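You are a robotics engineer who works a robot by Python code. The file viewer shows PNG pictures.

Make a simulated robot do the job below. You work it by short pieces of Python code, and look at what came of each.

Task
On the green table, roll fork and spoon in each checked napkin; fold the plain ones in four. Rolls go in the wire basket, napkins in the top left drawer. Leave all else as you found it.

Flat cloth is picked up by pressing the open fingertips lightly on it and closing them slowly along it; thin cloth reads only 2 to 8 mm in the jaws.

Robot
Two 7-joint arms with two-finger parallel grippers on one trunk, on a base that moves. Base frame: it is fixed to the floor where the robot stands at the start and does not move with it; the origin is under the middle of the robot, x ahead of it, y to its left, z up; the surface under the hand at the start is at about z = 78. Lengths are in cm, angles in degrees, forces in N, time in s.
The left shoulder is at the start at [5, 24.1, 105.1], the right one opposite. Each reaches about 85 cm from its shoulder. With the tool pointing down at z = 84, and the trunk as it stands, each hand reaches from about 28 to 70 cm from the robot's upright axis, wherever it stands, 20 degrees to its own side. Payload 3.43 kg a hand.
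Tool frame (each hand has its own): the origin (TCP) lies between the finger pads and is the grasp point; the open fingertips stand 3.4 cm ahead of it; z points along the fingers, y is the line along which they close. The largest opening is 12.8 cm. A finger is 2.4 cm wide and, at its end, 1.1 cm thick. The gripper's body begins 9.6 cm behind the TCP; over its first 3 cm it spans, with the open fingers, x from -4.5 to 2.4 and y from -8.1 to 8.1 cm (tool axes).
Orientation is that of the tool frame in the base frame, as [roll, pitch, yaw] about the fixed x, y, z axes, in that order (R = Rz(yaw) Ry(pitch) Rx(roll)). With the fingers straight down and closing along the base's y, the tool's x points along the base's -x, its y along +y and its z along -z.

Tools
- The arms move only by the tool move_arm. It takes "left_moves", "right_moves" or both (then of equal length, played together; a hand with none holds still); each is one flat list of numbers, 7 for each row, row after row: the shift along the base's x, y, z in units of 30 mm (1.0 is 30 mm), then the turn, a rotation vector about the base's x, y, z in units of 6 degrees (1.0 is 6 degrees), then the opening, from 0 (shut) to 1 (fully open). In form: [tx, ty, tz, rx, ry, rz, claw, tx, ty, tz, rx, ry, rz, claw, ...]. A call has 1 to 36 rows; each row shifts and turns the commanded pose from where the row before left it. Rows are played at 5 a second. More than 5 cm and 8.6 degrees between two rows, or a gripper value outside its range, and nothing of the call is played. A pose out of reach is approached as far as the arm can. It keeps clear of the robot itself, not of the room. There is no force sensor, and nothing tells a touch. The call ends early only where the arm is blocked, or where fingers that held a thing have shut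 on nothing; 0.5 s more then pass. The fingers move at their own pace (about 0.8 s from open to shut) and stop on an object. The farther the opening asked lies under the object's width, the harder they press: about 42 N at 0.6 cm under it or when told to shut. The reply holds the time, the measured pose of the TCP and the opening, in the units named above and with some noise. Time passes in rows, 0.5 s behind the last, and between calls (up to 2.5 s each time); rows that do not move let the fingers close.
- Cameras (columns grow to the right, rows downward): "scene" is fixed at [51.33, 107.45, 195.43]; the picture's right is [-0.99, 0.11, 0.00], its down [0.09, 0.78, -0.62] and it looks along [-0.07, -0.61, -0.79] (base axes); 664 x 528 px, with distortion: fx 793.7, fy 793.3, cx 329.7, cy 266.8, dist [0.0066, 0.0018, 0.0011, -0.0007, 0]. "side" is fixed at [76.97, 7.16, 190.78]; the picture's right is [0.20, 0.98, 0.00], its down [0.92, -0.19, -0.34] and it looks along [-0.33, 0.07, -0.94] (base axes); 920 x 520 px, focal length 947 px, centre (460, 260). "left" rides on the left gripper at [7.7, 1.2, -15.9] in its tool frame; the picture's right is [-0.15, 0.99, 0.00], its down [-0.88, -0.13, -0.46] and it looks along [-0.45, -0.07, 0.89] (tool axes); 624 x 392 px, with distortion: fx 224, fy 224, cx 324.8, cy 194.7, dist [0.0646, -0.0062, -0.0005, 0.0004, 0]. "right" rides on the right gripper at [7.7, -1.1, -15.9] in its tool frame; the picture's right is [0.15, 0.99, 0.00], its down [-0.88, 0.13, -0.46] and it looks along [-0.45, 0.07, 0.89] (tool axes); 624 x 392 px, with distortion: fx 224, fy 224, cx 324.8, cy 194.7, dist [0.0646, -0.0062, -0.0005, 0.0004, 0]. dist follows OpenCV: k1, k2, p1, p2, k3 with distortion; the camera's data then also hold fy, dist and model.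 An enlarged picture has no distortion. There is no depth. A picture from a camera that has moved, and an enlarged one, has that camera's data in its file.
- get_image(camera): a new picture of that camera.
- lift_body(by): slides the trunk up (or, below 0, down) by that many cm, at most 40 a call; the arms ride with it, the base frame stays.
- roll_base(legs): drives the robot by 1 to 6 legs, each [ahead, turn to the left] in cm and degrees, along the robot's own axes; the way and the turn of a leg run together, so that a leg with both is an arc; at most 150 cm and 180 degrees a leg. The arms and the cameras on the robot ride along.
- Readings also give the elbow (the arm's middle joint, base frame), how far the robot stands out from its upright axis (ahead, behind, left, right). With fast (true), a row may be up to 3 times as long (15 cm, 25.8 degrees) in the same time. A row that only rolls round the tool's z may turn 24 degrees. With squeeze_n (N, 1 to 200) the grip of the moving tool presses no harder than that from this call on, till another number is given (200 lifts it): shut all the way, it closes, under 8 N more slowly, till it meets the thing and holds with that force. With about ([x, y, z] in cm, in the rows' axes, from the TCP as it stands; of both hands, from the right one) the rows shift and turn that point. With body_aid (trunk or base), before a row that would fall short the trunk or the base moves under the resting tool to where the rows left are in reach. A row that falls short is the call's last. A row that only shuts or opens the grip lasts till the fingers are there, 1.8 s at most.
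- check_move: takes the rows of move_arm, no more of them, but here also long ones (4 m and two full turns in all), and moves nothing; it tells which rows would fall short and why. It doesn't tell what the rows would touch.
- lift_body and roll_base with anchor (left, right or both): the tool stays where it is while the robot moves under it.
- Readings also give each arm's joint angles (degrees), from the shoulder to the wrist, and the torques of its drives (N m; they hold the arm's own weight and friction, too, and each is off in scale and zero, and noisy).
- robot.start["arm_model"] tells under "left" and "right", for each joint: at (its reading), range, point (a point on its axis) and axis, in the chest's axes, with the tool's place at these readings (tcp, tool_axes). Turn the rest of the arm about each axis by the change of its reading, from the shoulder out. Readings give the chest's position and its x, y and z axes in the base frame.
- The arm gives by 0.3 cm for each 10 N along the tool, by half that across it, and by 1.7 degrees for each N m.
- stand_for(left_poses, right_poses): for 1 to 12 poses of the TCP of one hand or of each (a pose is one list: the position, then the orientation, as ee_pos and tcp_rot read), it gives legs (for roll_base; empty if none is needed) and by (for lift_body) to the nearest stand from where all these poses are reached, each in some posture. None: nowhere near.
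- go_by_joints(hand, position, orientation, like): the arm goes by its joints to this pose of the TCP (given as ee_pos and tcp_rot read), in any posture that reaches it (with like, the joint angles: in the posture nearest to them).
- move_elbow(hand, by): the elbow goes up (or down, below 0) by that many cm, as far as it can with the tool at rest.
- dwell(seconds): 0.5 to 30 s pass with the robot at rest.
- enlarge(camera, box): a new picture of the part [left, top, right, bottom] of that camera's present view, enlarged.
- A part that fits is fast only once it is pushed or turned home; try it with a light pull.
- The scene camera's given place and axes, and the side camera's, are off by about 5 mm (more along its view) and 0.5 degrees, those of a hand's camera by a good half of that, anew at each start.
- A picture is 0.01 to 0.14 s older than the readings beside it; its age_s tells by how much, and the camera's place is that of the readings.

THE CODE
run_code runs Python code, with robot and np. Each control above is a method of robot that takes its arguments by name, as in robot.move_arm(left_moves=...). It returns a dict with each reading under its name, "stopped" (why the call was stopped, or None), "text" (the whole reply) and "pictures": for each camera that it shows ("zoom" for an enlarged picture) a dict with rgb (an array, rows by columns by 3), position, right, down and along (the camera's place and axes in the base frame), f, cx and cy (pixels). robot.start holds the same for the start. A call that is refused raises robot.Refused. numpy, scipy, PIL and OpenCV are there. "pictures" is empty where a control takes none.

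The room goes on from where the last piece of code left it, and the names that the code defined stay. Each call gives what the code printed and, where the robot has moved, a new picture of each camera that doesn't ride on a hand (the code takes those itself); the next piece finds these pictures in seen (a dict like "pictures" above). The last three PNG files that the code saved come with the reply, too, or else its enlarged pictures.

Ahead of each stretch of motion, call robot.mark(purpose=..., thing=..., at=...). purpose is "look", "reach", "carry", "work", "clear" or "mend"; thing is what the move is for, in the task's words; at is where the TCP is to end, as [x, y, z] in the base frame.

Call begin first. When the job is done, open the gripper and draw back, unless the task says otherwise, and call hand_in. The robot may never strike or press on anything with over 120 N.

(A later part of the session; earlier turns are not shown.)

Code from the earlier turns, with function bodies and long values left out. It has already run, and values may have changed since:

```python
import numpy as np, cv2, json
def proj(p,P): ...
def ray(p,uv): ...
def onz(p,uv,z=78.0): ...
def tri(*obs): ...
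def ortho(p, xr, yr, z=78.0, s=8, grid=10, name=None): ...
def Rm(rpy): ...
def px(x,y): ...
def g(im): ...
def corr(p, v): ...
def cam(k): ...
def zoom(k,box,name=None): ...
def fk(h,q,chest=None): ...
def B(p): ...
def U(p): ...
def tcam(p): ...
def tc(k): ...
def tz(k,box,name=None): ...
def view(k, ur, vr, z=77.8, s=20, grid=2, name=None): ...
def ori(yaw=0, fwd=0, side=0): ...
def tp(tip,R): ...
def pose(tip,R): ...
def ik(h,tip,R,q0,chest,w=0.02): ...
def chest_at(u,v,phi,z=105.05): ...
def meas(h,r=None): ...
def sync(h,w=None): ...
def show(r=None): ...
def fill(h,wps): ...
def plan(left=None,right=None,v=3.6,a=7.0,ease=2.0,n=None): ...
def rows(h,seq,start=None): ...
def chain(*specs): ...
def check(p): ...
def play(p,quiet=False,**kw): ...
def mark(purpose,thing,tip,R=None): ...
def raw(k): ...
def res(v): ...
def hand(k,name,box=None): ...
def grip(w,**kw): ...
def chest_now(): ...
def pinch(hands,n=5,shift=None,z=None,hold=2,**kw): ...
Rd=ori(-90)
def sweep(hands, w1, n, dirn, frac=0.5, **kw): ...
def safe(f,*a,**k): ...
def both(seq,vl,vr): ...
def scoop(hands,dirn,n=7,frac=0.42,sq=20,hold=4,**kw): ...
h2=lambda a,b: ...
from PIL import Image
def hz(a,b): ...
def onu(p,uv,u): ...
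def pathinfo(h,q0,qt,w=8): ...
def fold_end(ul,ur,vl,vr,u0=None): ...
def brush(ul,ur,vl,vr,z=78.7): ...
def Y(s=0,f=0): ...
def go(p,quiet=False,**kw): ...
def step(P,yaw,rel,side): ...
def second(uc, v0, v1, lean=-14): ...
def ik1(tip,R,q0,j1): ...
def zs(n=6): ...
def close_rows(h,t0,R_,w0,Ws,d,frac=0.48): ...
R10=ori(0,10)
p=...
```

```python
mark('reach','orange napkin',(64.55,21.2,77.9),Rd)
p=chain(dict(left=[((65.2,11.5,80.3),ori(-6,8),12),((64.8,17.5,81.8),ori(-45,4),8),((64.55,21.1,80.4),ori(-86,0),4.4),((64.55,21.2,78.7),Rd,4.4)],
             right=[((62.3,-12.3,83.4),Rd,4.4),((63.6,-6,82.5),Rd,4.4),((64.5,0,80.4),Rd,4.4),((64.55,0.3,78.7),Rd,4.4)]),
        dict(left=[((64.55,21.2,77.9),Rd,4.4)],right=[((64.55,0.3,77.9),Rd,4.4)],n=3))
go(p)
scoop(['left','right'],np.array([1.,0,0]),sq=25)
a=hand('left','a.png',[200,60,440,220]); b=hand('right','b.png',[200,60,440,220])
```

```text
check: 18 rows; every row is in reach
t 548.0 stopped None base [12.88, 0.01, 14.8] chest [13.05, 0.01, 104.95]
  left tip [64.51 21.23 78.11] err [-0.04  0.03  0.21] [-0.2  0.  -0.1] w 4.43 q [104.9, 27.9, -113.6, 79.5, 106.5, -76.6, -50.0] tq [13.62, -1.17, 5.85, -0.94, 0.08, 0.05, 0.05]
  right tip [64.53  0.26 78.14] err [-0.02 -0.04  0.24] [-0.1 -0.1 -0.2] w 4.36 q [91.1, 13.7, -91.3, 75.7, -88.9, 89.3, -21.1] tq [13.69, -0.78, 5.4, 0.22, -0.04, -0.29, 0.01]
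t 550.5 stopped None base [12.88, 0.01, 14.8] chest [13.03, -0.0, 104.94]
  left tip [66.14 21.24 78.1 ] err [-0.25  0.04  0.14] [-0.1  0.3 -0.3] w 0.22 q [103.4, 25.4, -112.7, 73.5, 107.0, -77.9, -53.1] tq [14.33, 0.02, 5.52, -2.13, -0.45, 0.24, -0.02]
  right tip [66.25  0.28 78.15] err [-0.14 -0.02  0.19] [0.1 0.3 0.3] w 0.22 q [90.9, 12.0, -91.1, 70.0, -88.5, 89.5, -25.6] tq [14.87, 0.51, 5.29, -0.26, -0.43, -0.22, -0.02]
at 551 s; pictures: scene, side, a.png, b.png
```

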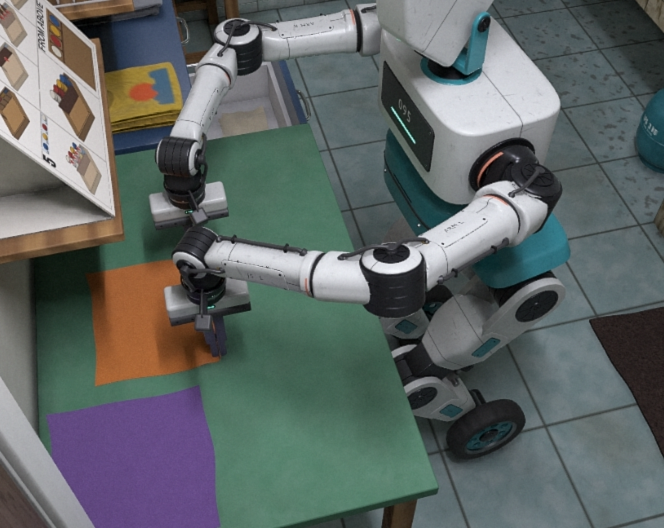

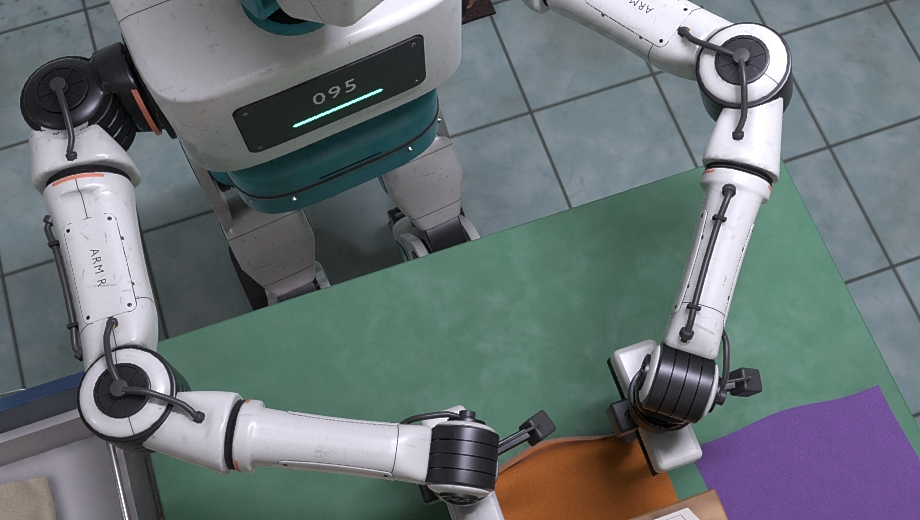

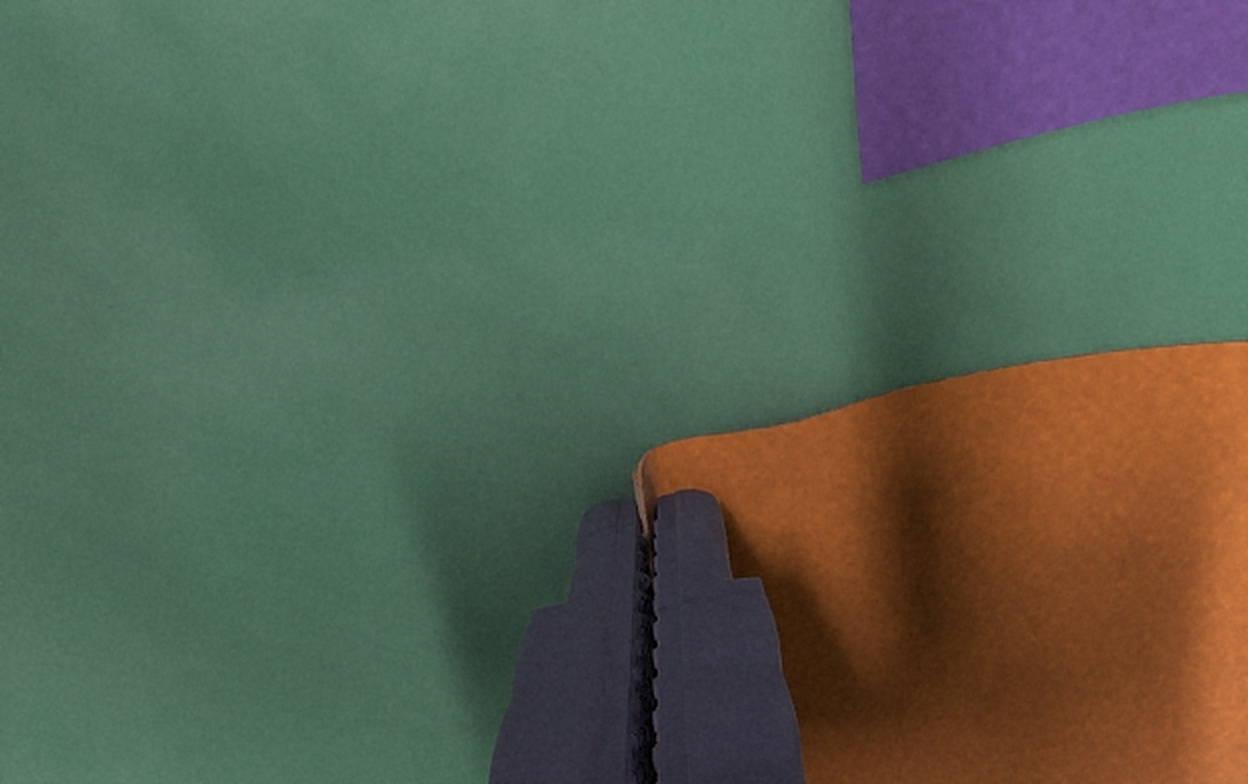

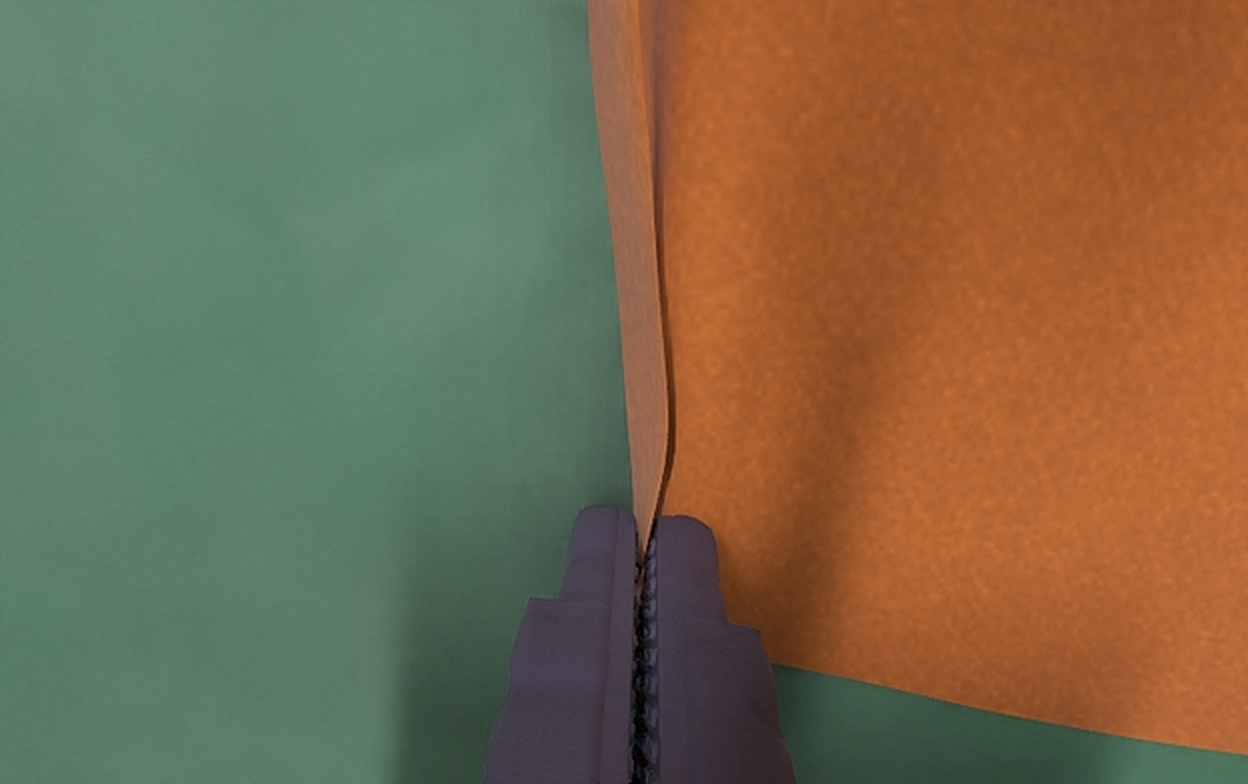

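```python
vl,vr=21.35,0.15
seq=[(64,78.9,0),(54,80.8,0),(46.5,83.5,0),(43.2,85,0),(45,86,-2),(48.6,86.1,-6)]
mark('work','orange napkin',(58.3,vl,78.9),ori(-90,-10))
go(chain(dict(left=[((u,vl,z),ori(-90,f),0) for u,z,f in seq],right=[((u,vr,z),ori(-90,f),0) for u,z,f in seq],v=1.8)))
a=view('scene',(42,70),(-8,30),s=26,name='a.png')
b=view('side',(42,70),(-8,30),s=26,name='b.png')
c=hand('left','c.png',[220,60,460,220])
```

```text
check: 19 rows; every row is in reach
t 554.7 stopped None base [12.88, 0.01, 14.8] chest [13.11, 0.02, 104.99]
  left tip [48.55 21.33 86.09] err [-0.05 -0.02 -0.01] [-0.4  0.2 -0.2] w 0.22 q [119.4, 44.3, -110.6, 112.5, 114.8, -86.2, -34.3] tq [10.96, -1.19, 6.04, -1.62, -0.35, -0.59, 0.06]
  right tip [4.860e+01 7.000e-02 8.611e+01] err [-0.   -0.08  0.01] [0.1 0.4 0.2] w 0.22 q [97.5, 18.9, -83.6, 104.3, -74.5, 96.2, 3.6] tq [12.84, 1.15, 6.01, -0.09, 0.1, 0.5, 0.03]
at 555 s; pictures: scene, side, a.png, b.png, c.png
```

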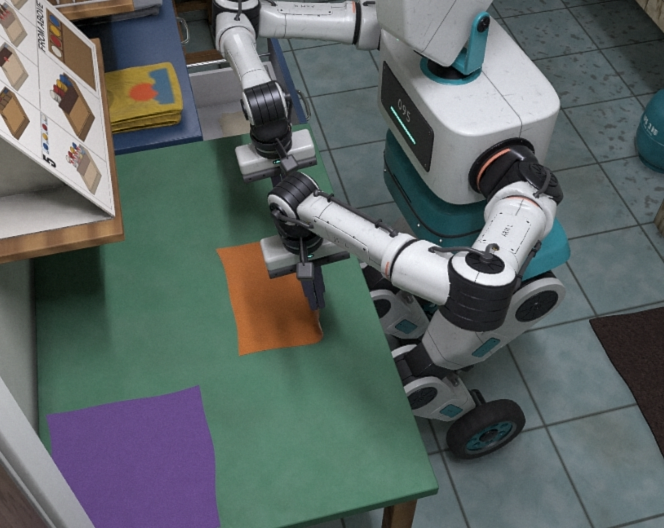

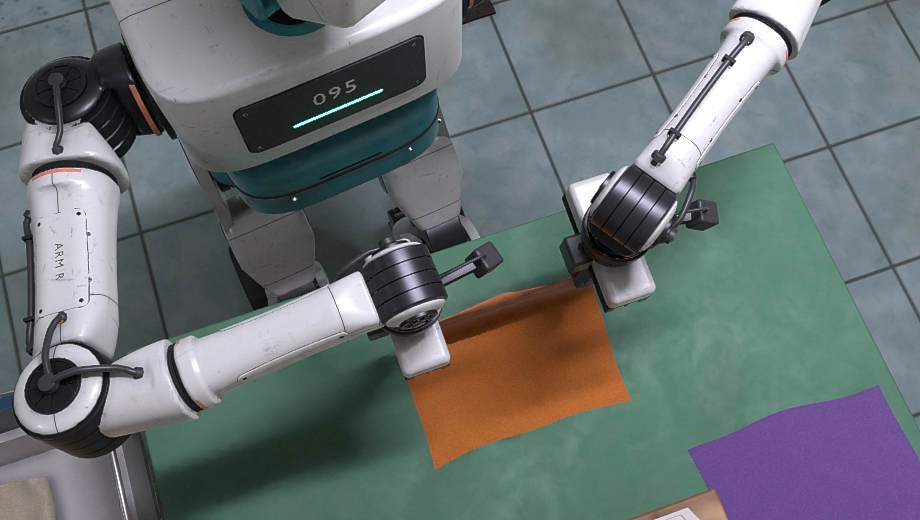

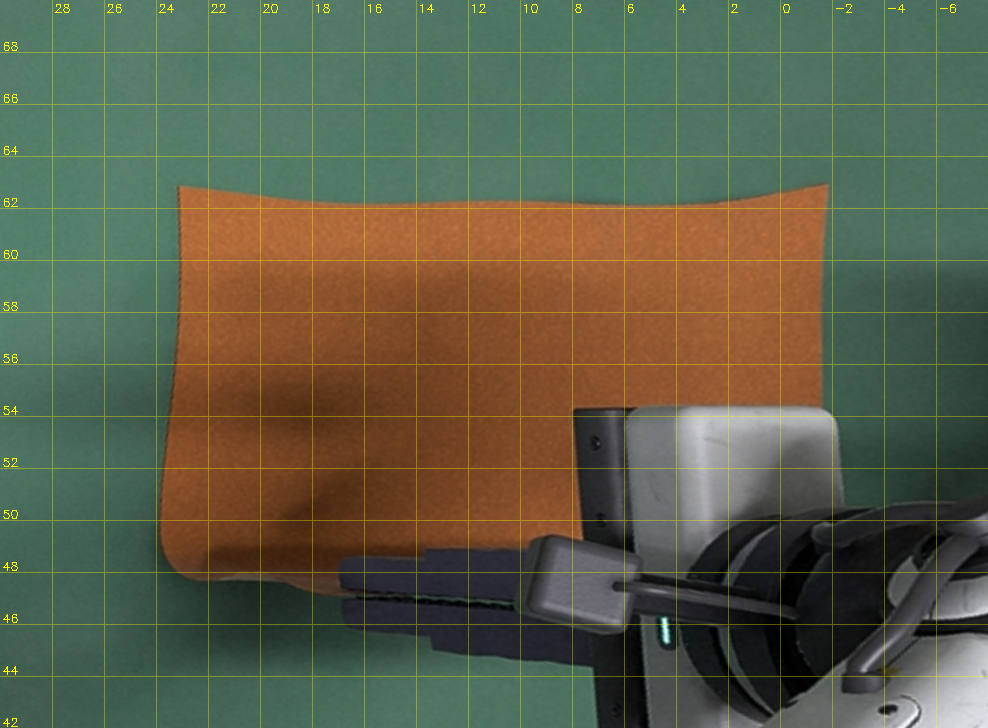

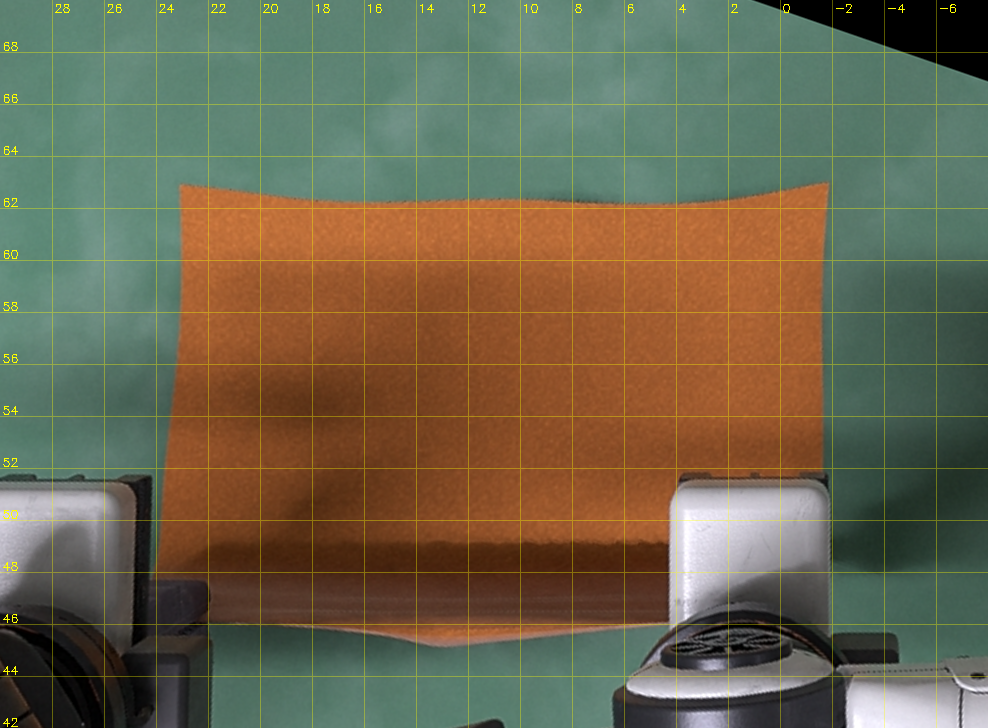

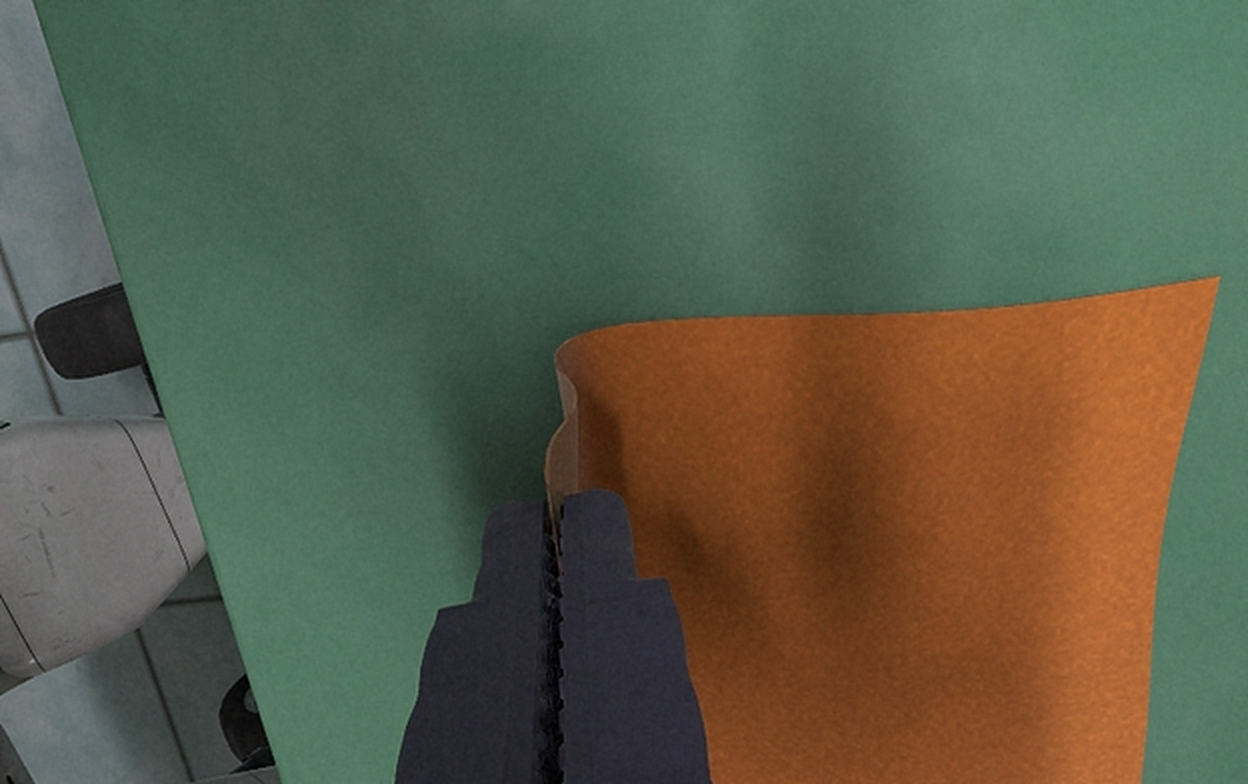

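```python
ul=ur=58.9; vl,vr=21.25,0.2
go(fold_end(ul,ur,vl,vr),quiet=True)
go(brush(ul,ur,vl,vr))
a=view('scene',(44,68),(-8,30),s=26,name='a.png')
b=view('side',(44,68),(-8,30),s=26,name='b.png')
c=view('left',(44,68),(10,30),s=36,name='c.png')
```

```text
check: 15 rows; every row is in reach
check: 11 rows; every row is in reach
t 560.7 stopped None base [12.88, 0.01, 14.8] chest [13.11, 0.03, 104.94]
  left tip [64.37 21.33 80.71] err [-0.13  0.08  0.01] [-0.1 -0.1 -0.1] w 2.41 q [107.4, 28.5, -112.5, 80.0, 107.8, -79.3, -50.0] tq [15.29, -1.2, 6.72, -1.64, 0.03, -0.12, 0.05]
  right tip [64.47  0.17 80.7 ] err [-0.03 -0.03  0.  ] [0.1 0.  0.2] w 2.41 q [93.0, 14.0, -89.4, 76.0, -87.5, 91.9, -21.4] tq [16.25, -0.59, 6.8, -0.11, 0.09, 0.08, -0.07]
at 561 s; pictures: scene, side, a.png, b.png, c.png
```

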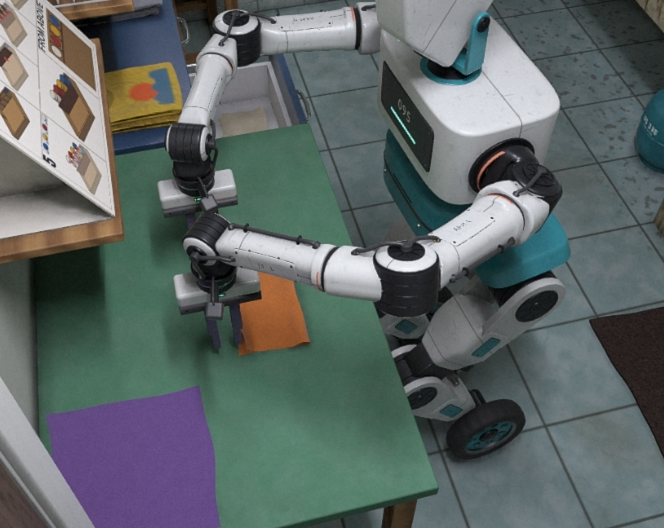

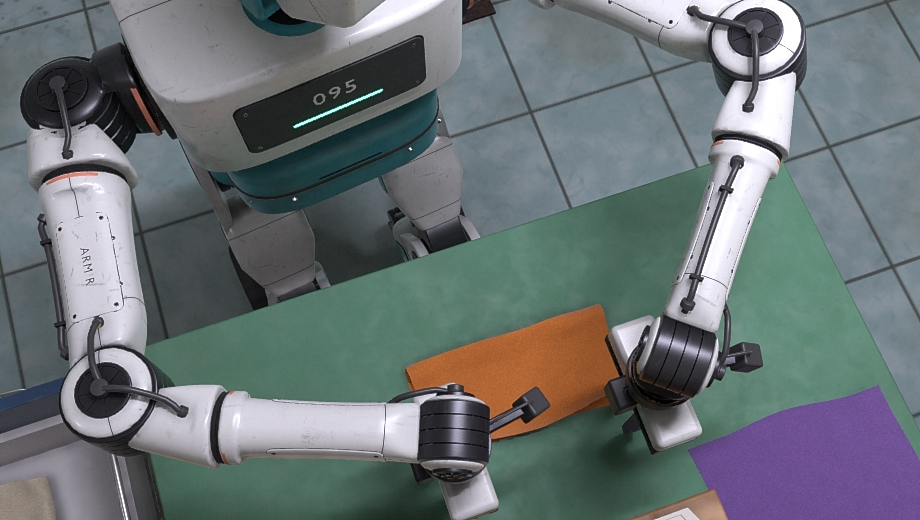

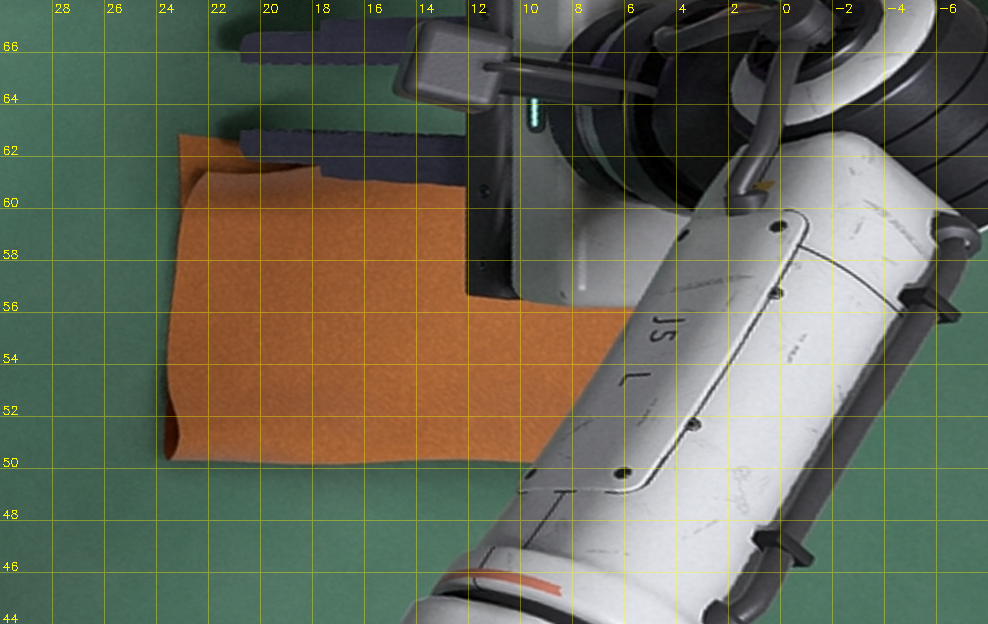

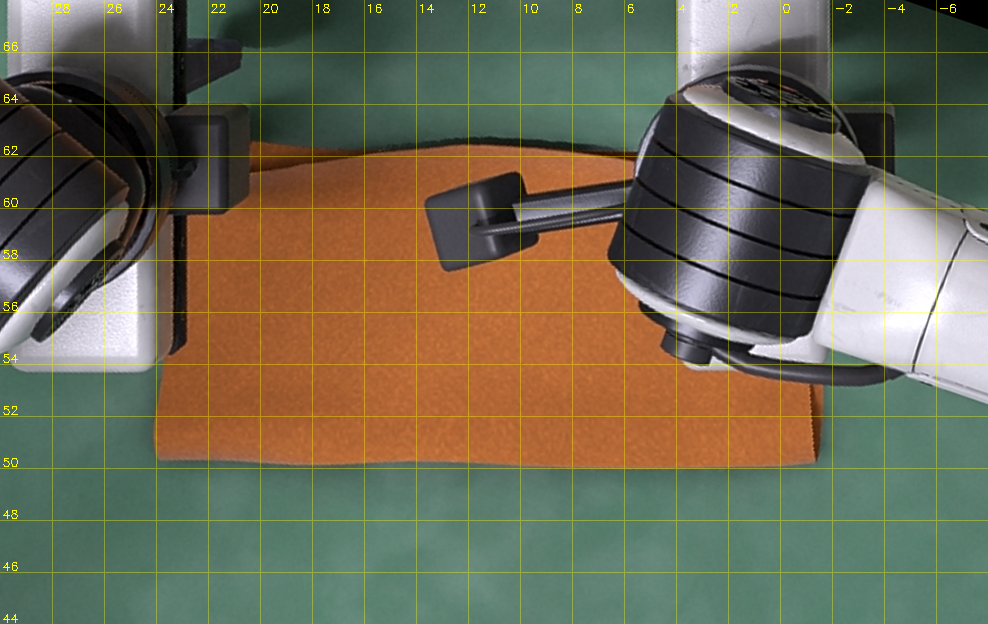

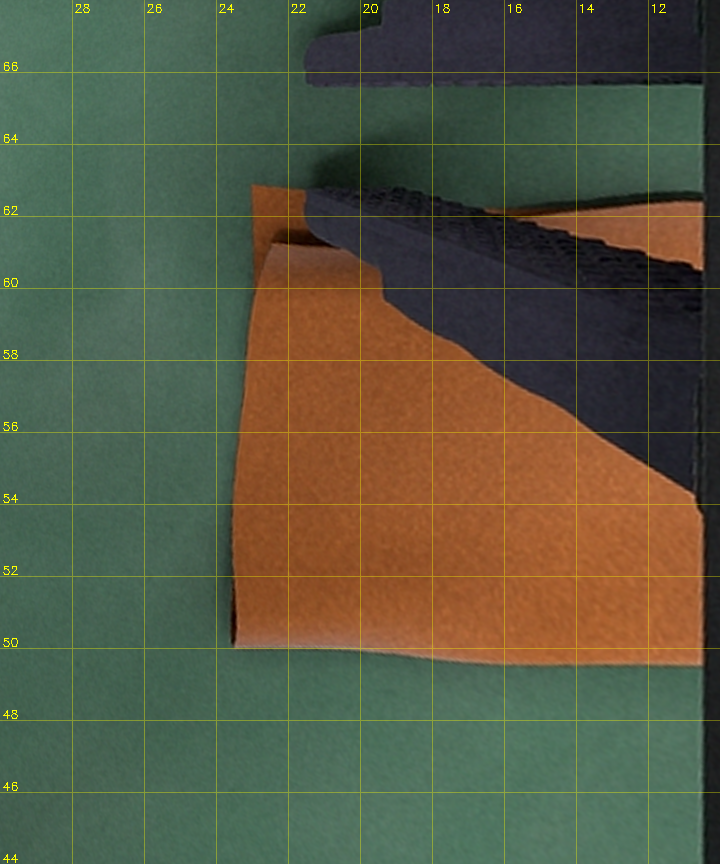

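```python
a=hand('left','a.png',[200,80,400,220]); b=hand('right','b.png',[160,40,420,220])
Image.fromarray(tz('scene',[205,300,325,370])['rgb']).resize((1200,700),Image.LANCZOS).save('c.png')
```

```text
at 561 s; pictures: a.png, b.png, c.png
```

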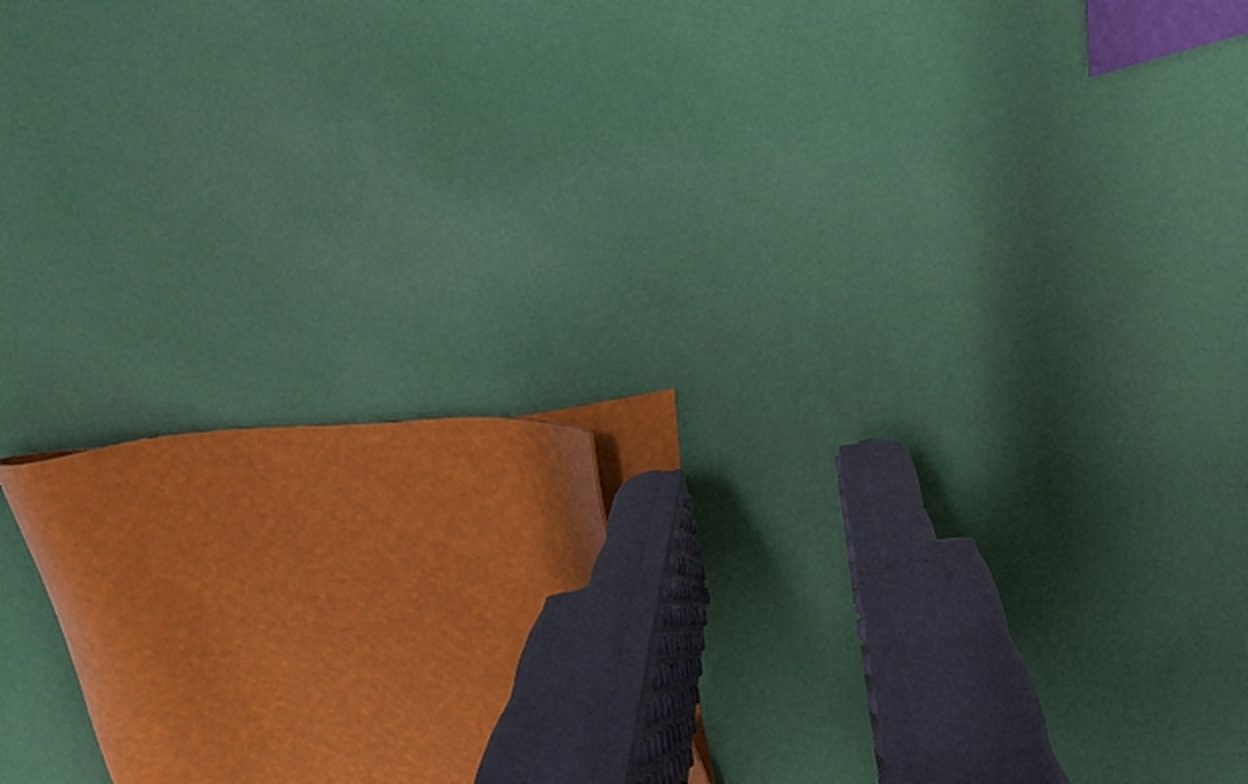

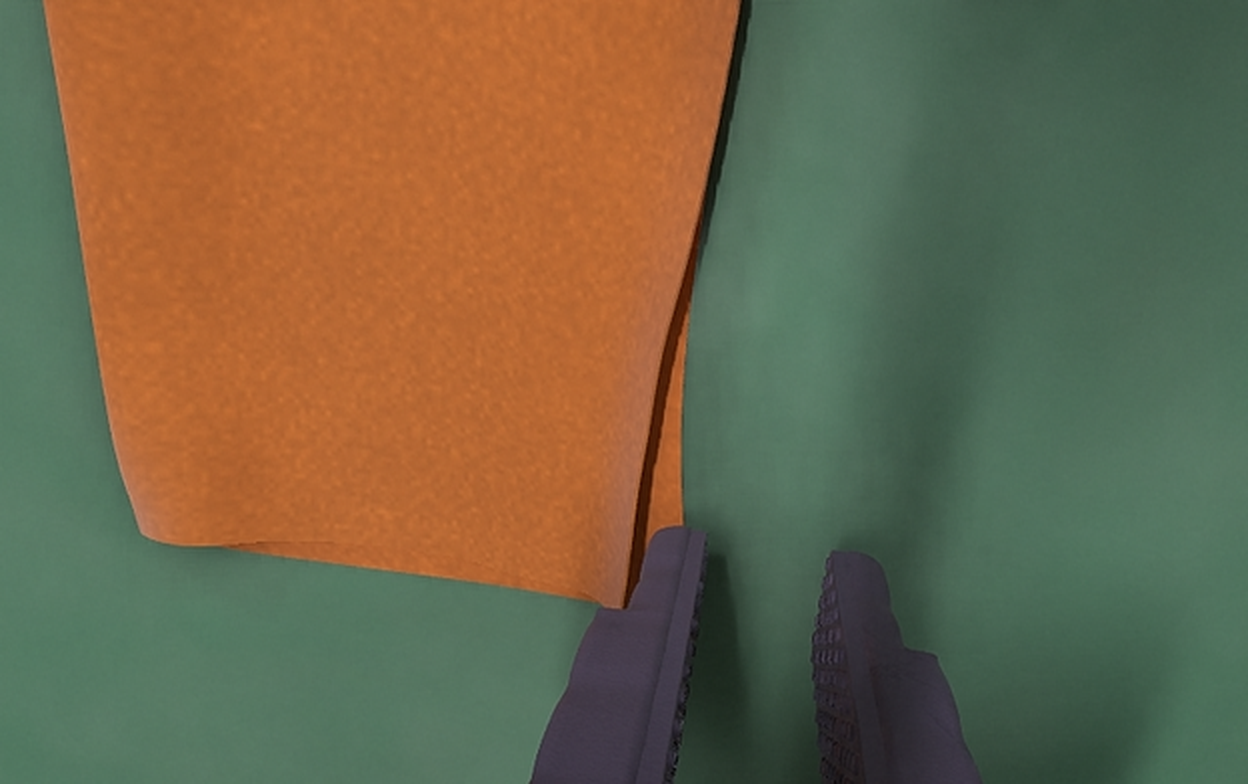

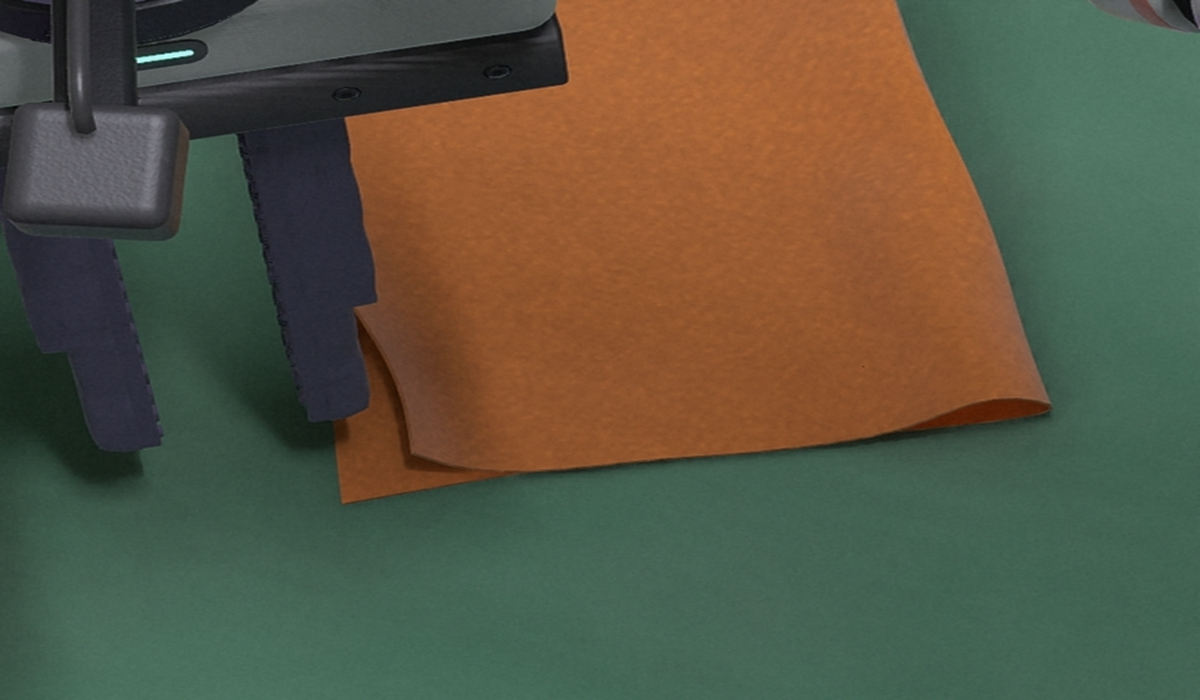

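```python
Rs=Y(-0.9,0); t0=np.array([55.8,21.7,77.88])
mark('reach','orange napkin',t0,Rs)
p=chain(dict(left=[((60,21.5,82),ori(-135),3.8),((56.2,21.7,80.6),ori(-176),4.4),((55.8,21.7,78.7),Rs,4.4)],
             right=[((60,-13,84),ori(-135),4),((56.5,-24,84),ori(-176),5),((56,-25,84),Y(0,0),5)]),
        dict(left=[(t0,Rs,4.4)],right=[((56,-25,84),Y(0,0),5)],n=3))
go(p)
b=view('left',(48,66),(12,28),s=40,name='b.png')
play(close_rows('left',t0,Rs,4.4,[4.0,3.6,3.2,2.8,2.8],(0,-1,0),frac=0.45),squeeze_n=25)
c=hand('left','c.png',[260,80,400,220])
Image.fromarray(tz('scene',[225,300,325,370])['rgb']).resize((1200,840),Image.LANCZOS).save('a.png')
```

```text
check: 18 rows; every row is in reach
t 564.6 stopped None base [12.87, 0.02, 14.8] chest [13.07, 0.01, 104.97]
  left tip [55.68 21.8  78.08] err [-0.12  0.1   0.2 ] [-0.1  0.  -0.2] w 4.28 q [104.7, 41.9, -108.7, 104.3, 99.2, -78.1, -127.3] tq [10.14, -0.74, 5.76, -1.1, -0.17, 0.29, -0.03]
  right tip [ 55.95 -24.95  83.96] err [-0.05  0.05 -0.04] [ 0.3 -0.2  0.1] w 5.0 q [98.6, 63.3, -88.7, 116.2, -82.5, 96.0, 60.1] tq [9.72, -1.58, 6.47, -0.39, -0.03, -0.03, -0.02]
t 566.0 stopped None base [12.88, 0.02, 14.8] chest [13.07, 0.03, 104.96]
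  left tip [55.74 21.21 78.1 ] err [-0.06  0.23  0.22] [ 0.1  0.1 -0.2] w 2.63 q [104.5, 40.7, -108.4, 104.0, 99.2, -78.4, -126.4] tq [10.41, -2.36, 5.93, -0.3, 0.25, 0.62, 0.1]
  right tip [ 55.96 -24.92  83.97] err [-0.04  0.08 -0.03] [ 0.3 -0.2  0.1] w 5.0 q [98.6, 63.2, -88.6, 116.2, -82.5, 96.0, 60.1] tq [10.2, -1.1, 6.31, -0.38, -0.01, -0.02, -0.03]
at 566 s; pictures: scene, side, b.png, c.png, a.png
```

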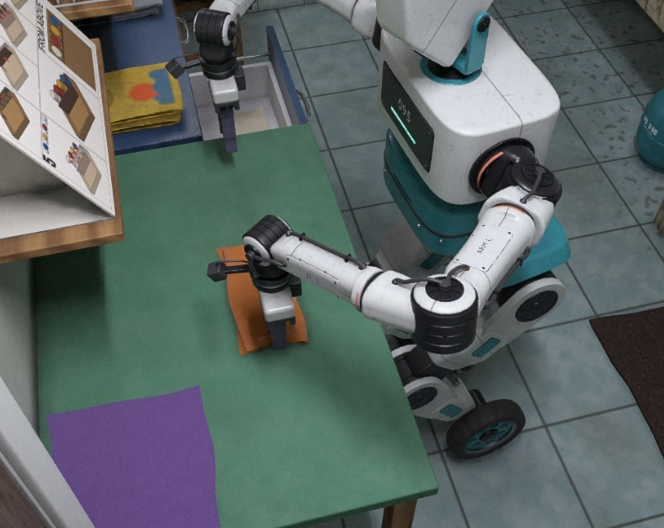

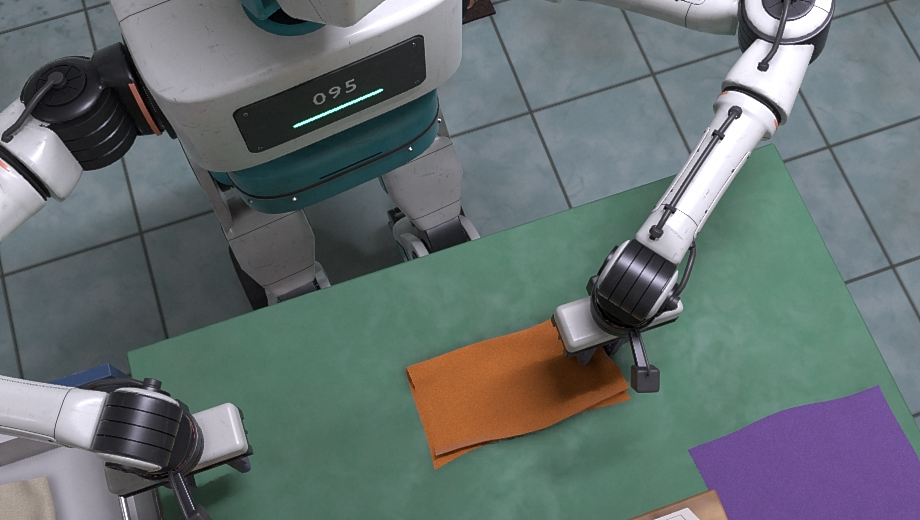

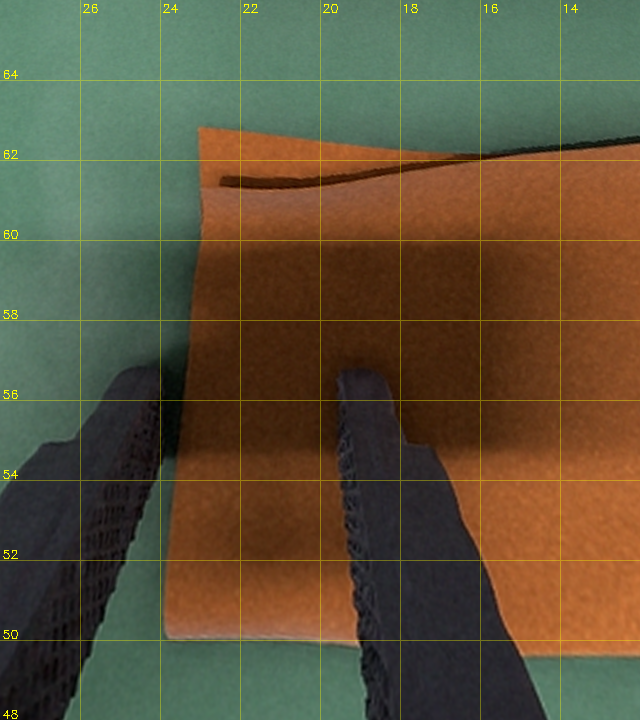

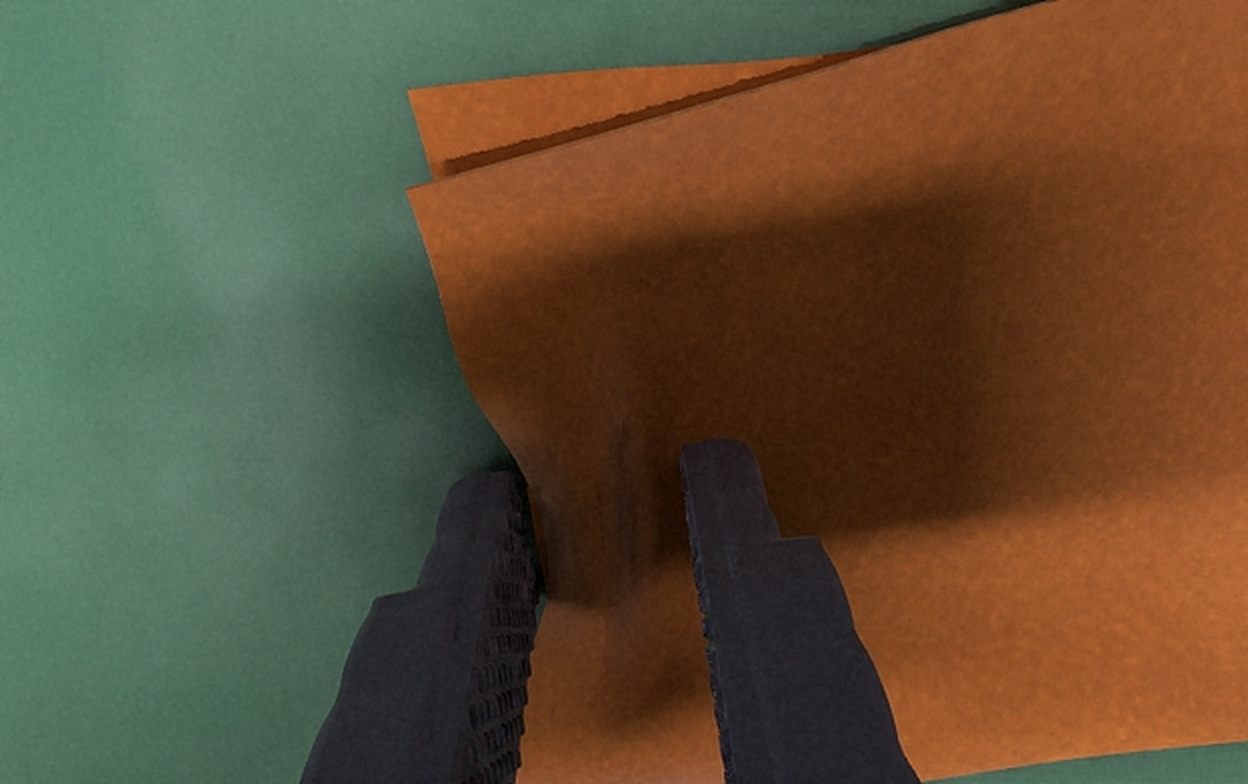

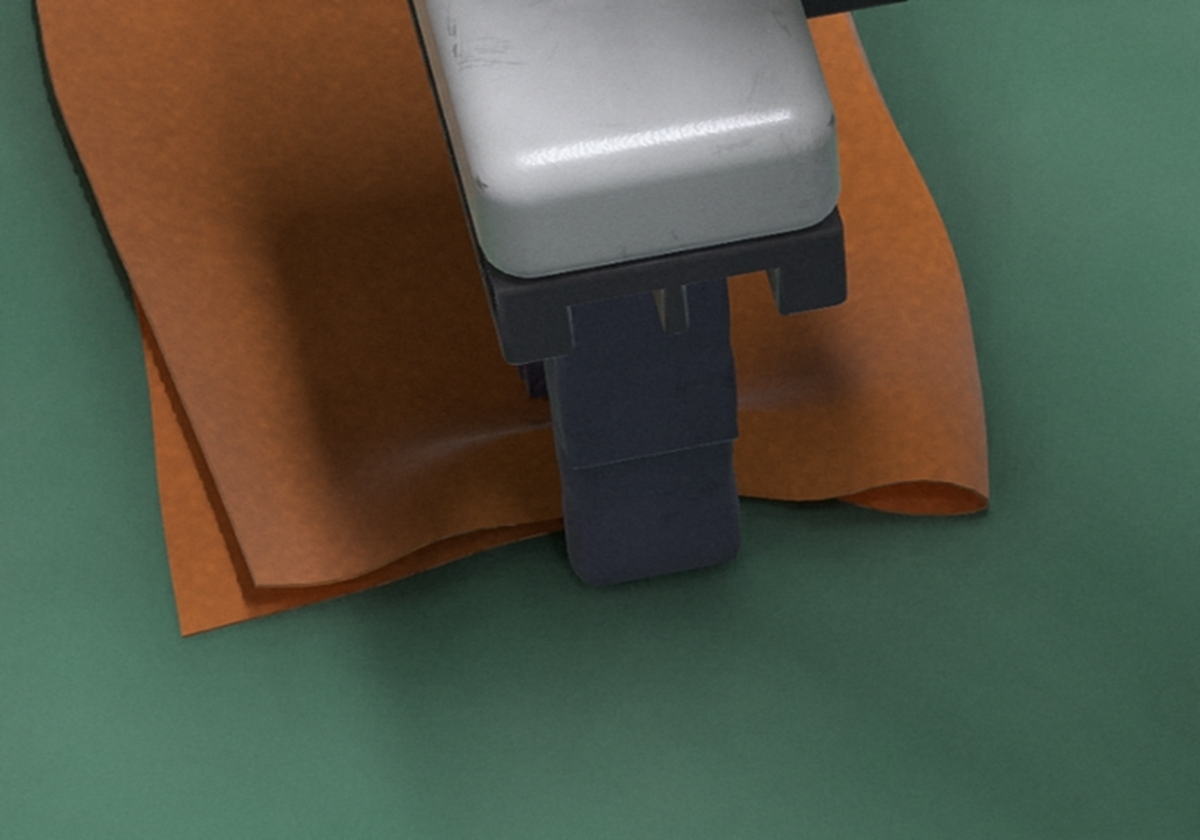

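```python
p=close_rows('left',t0,Rs,4.4,[2.3,1.8,1.3,0,0,0,0],(0,-1,0),frac=0.45)
for i,s in enumerate(p['left']):
    if i>=5: s[0]=s[0]+np.array([0,0.1,0.1])
play(p,squeeze_n=25)
c=hand('left','c.png',[260,80,400,220])
Image.fromarray(tz('scene',[225,290,325,360])['rgb']).resize((1200,840),Image.LANCZOS).save('a.png')
Image.fromarray(tz('side',[510,300,650,420])['rgb']).save('b.png')
```

```text
t 567.9 stopped None base [12.88, 0.01, 14.8] chest [13.07, 0.01, 104.95]
  left tip [55.68 19.95 78.15] err [-0.12  0.13  0.17] [ 0.1 -0.1 -0.3] w 0.22 q [105.4, 38.8, -109.4, 104.2, 99.9, -77.3, -124.8] tq [10.89, -0.84, 5.57, -0.97, -0.03, 0.34, -0.01]
  right tip [ 55.95 -24.95  83.97] err [-0.05  0.05 -0.03] [ 0.3 -0.2  0.1] w 5.0 q [98.6, 63.2, -88.6, 116.2, -82.5, 96.0, 60.1] tq [10.02, -1.16, 6.38, -0.37, -0.01, -0.03, 0.0]
at 568 s; pictures: scene, side, c.png, a.png, b.png
```

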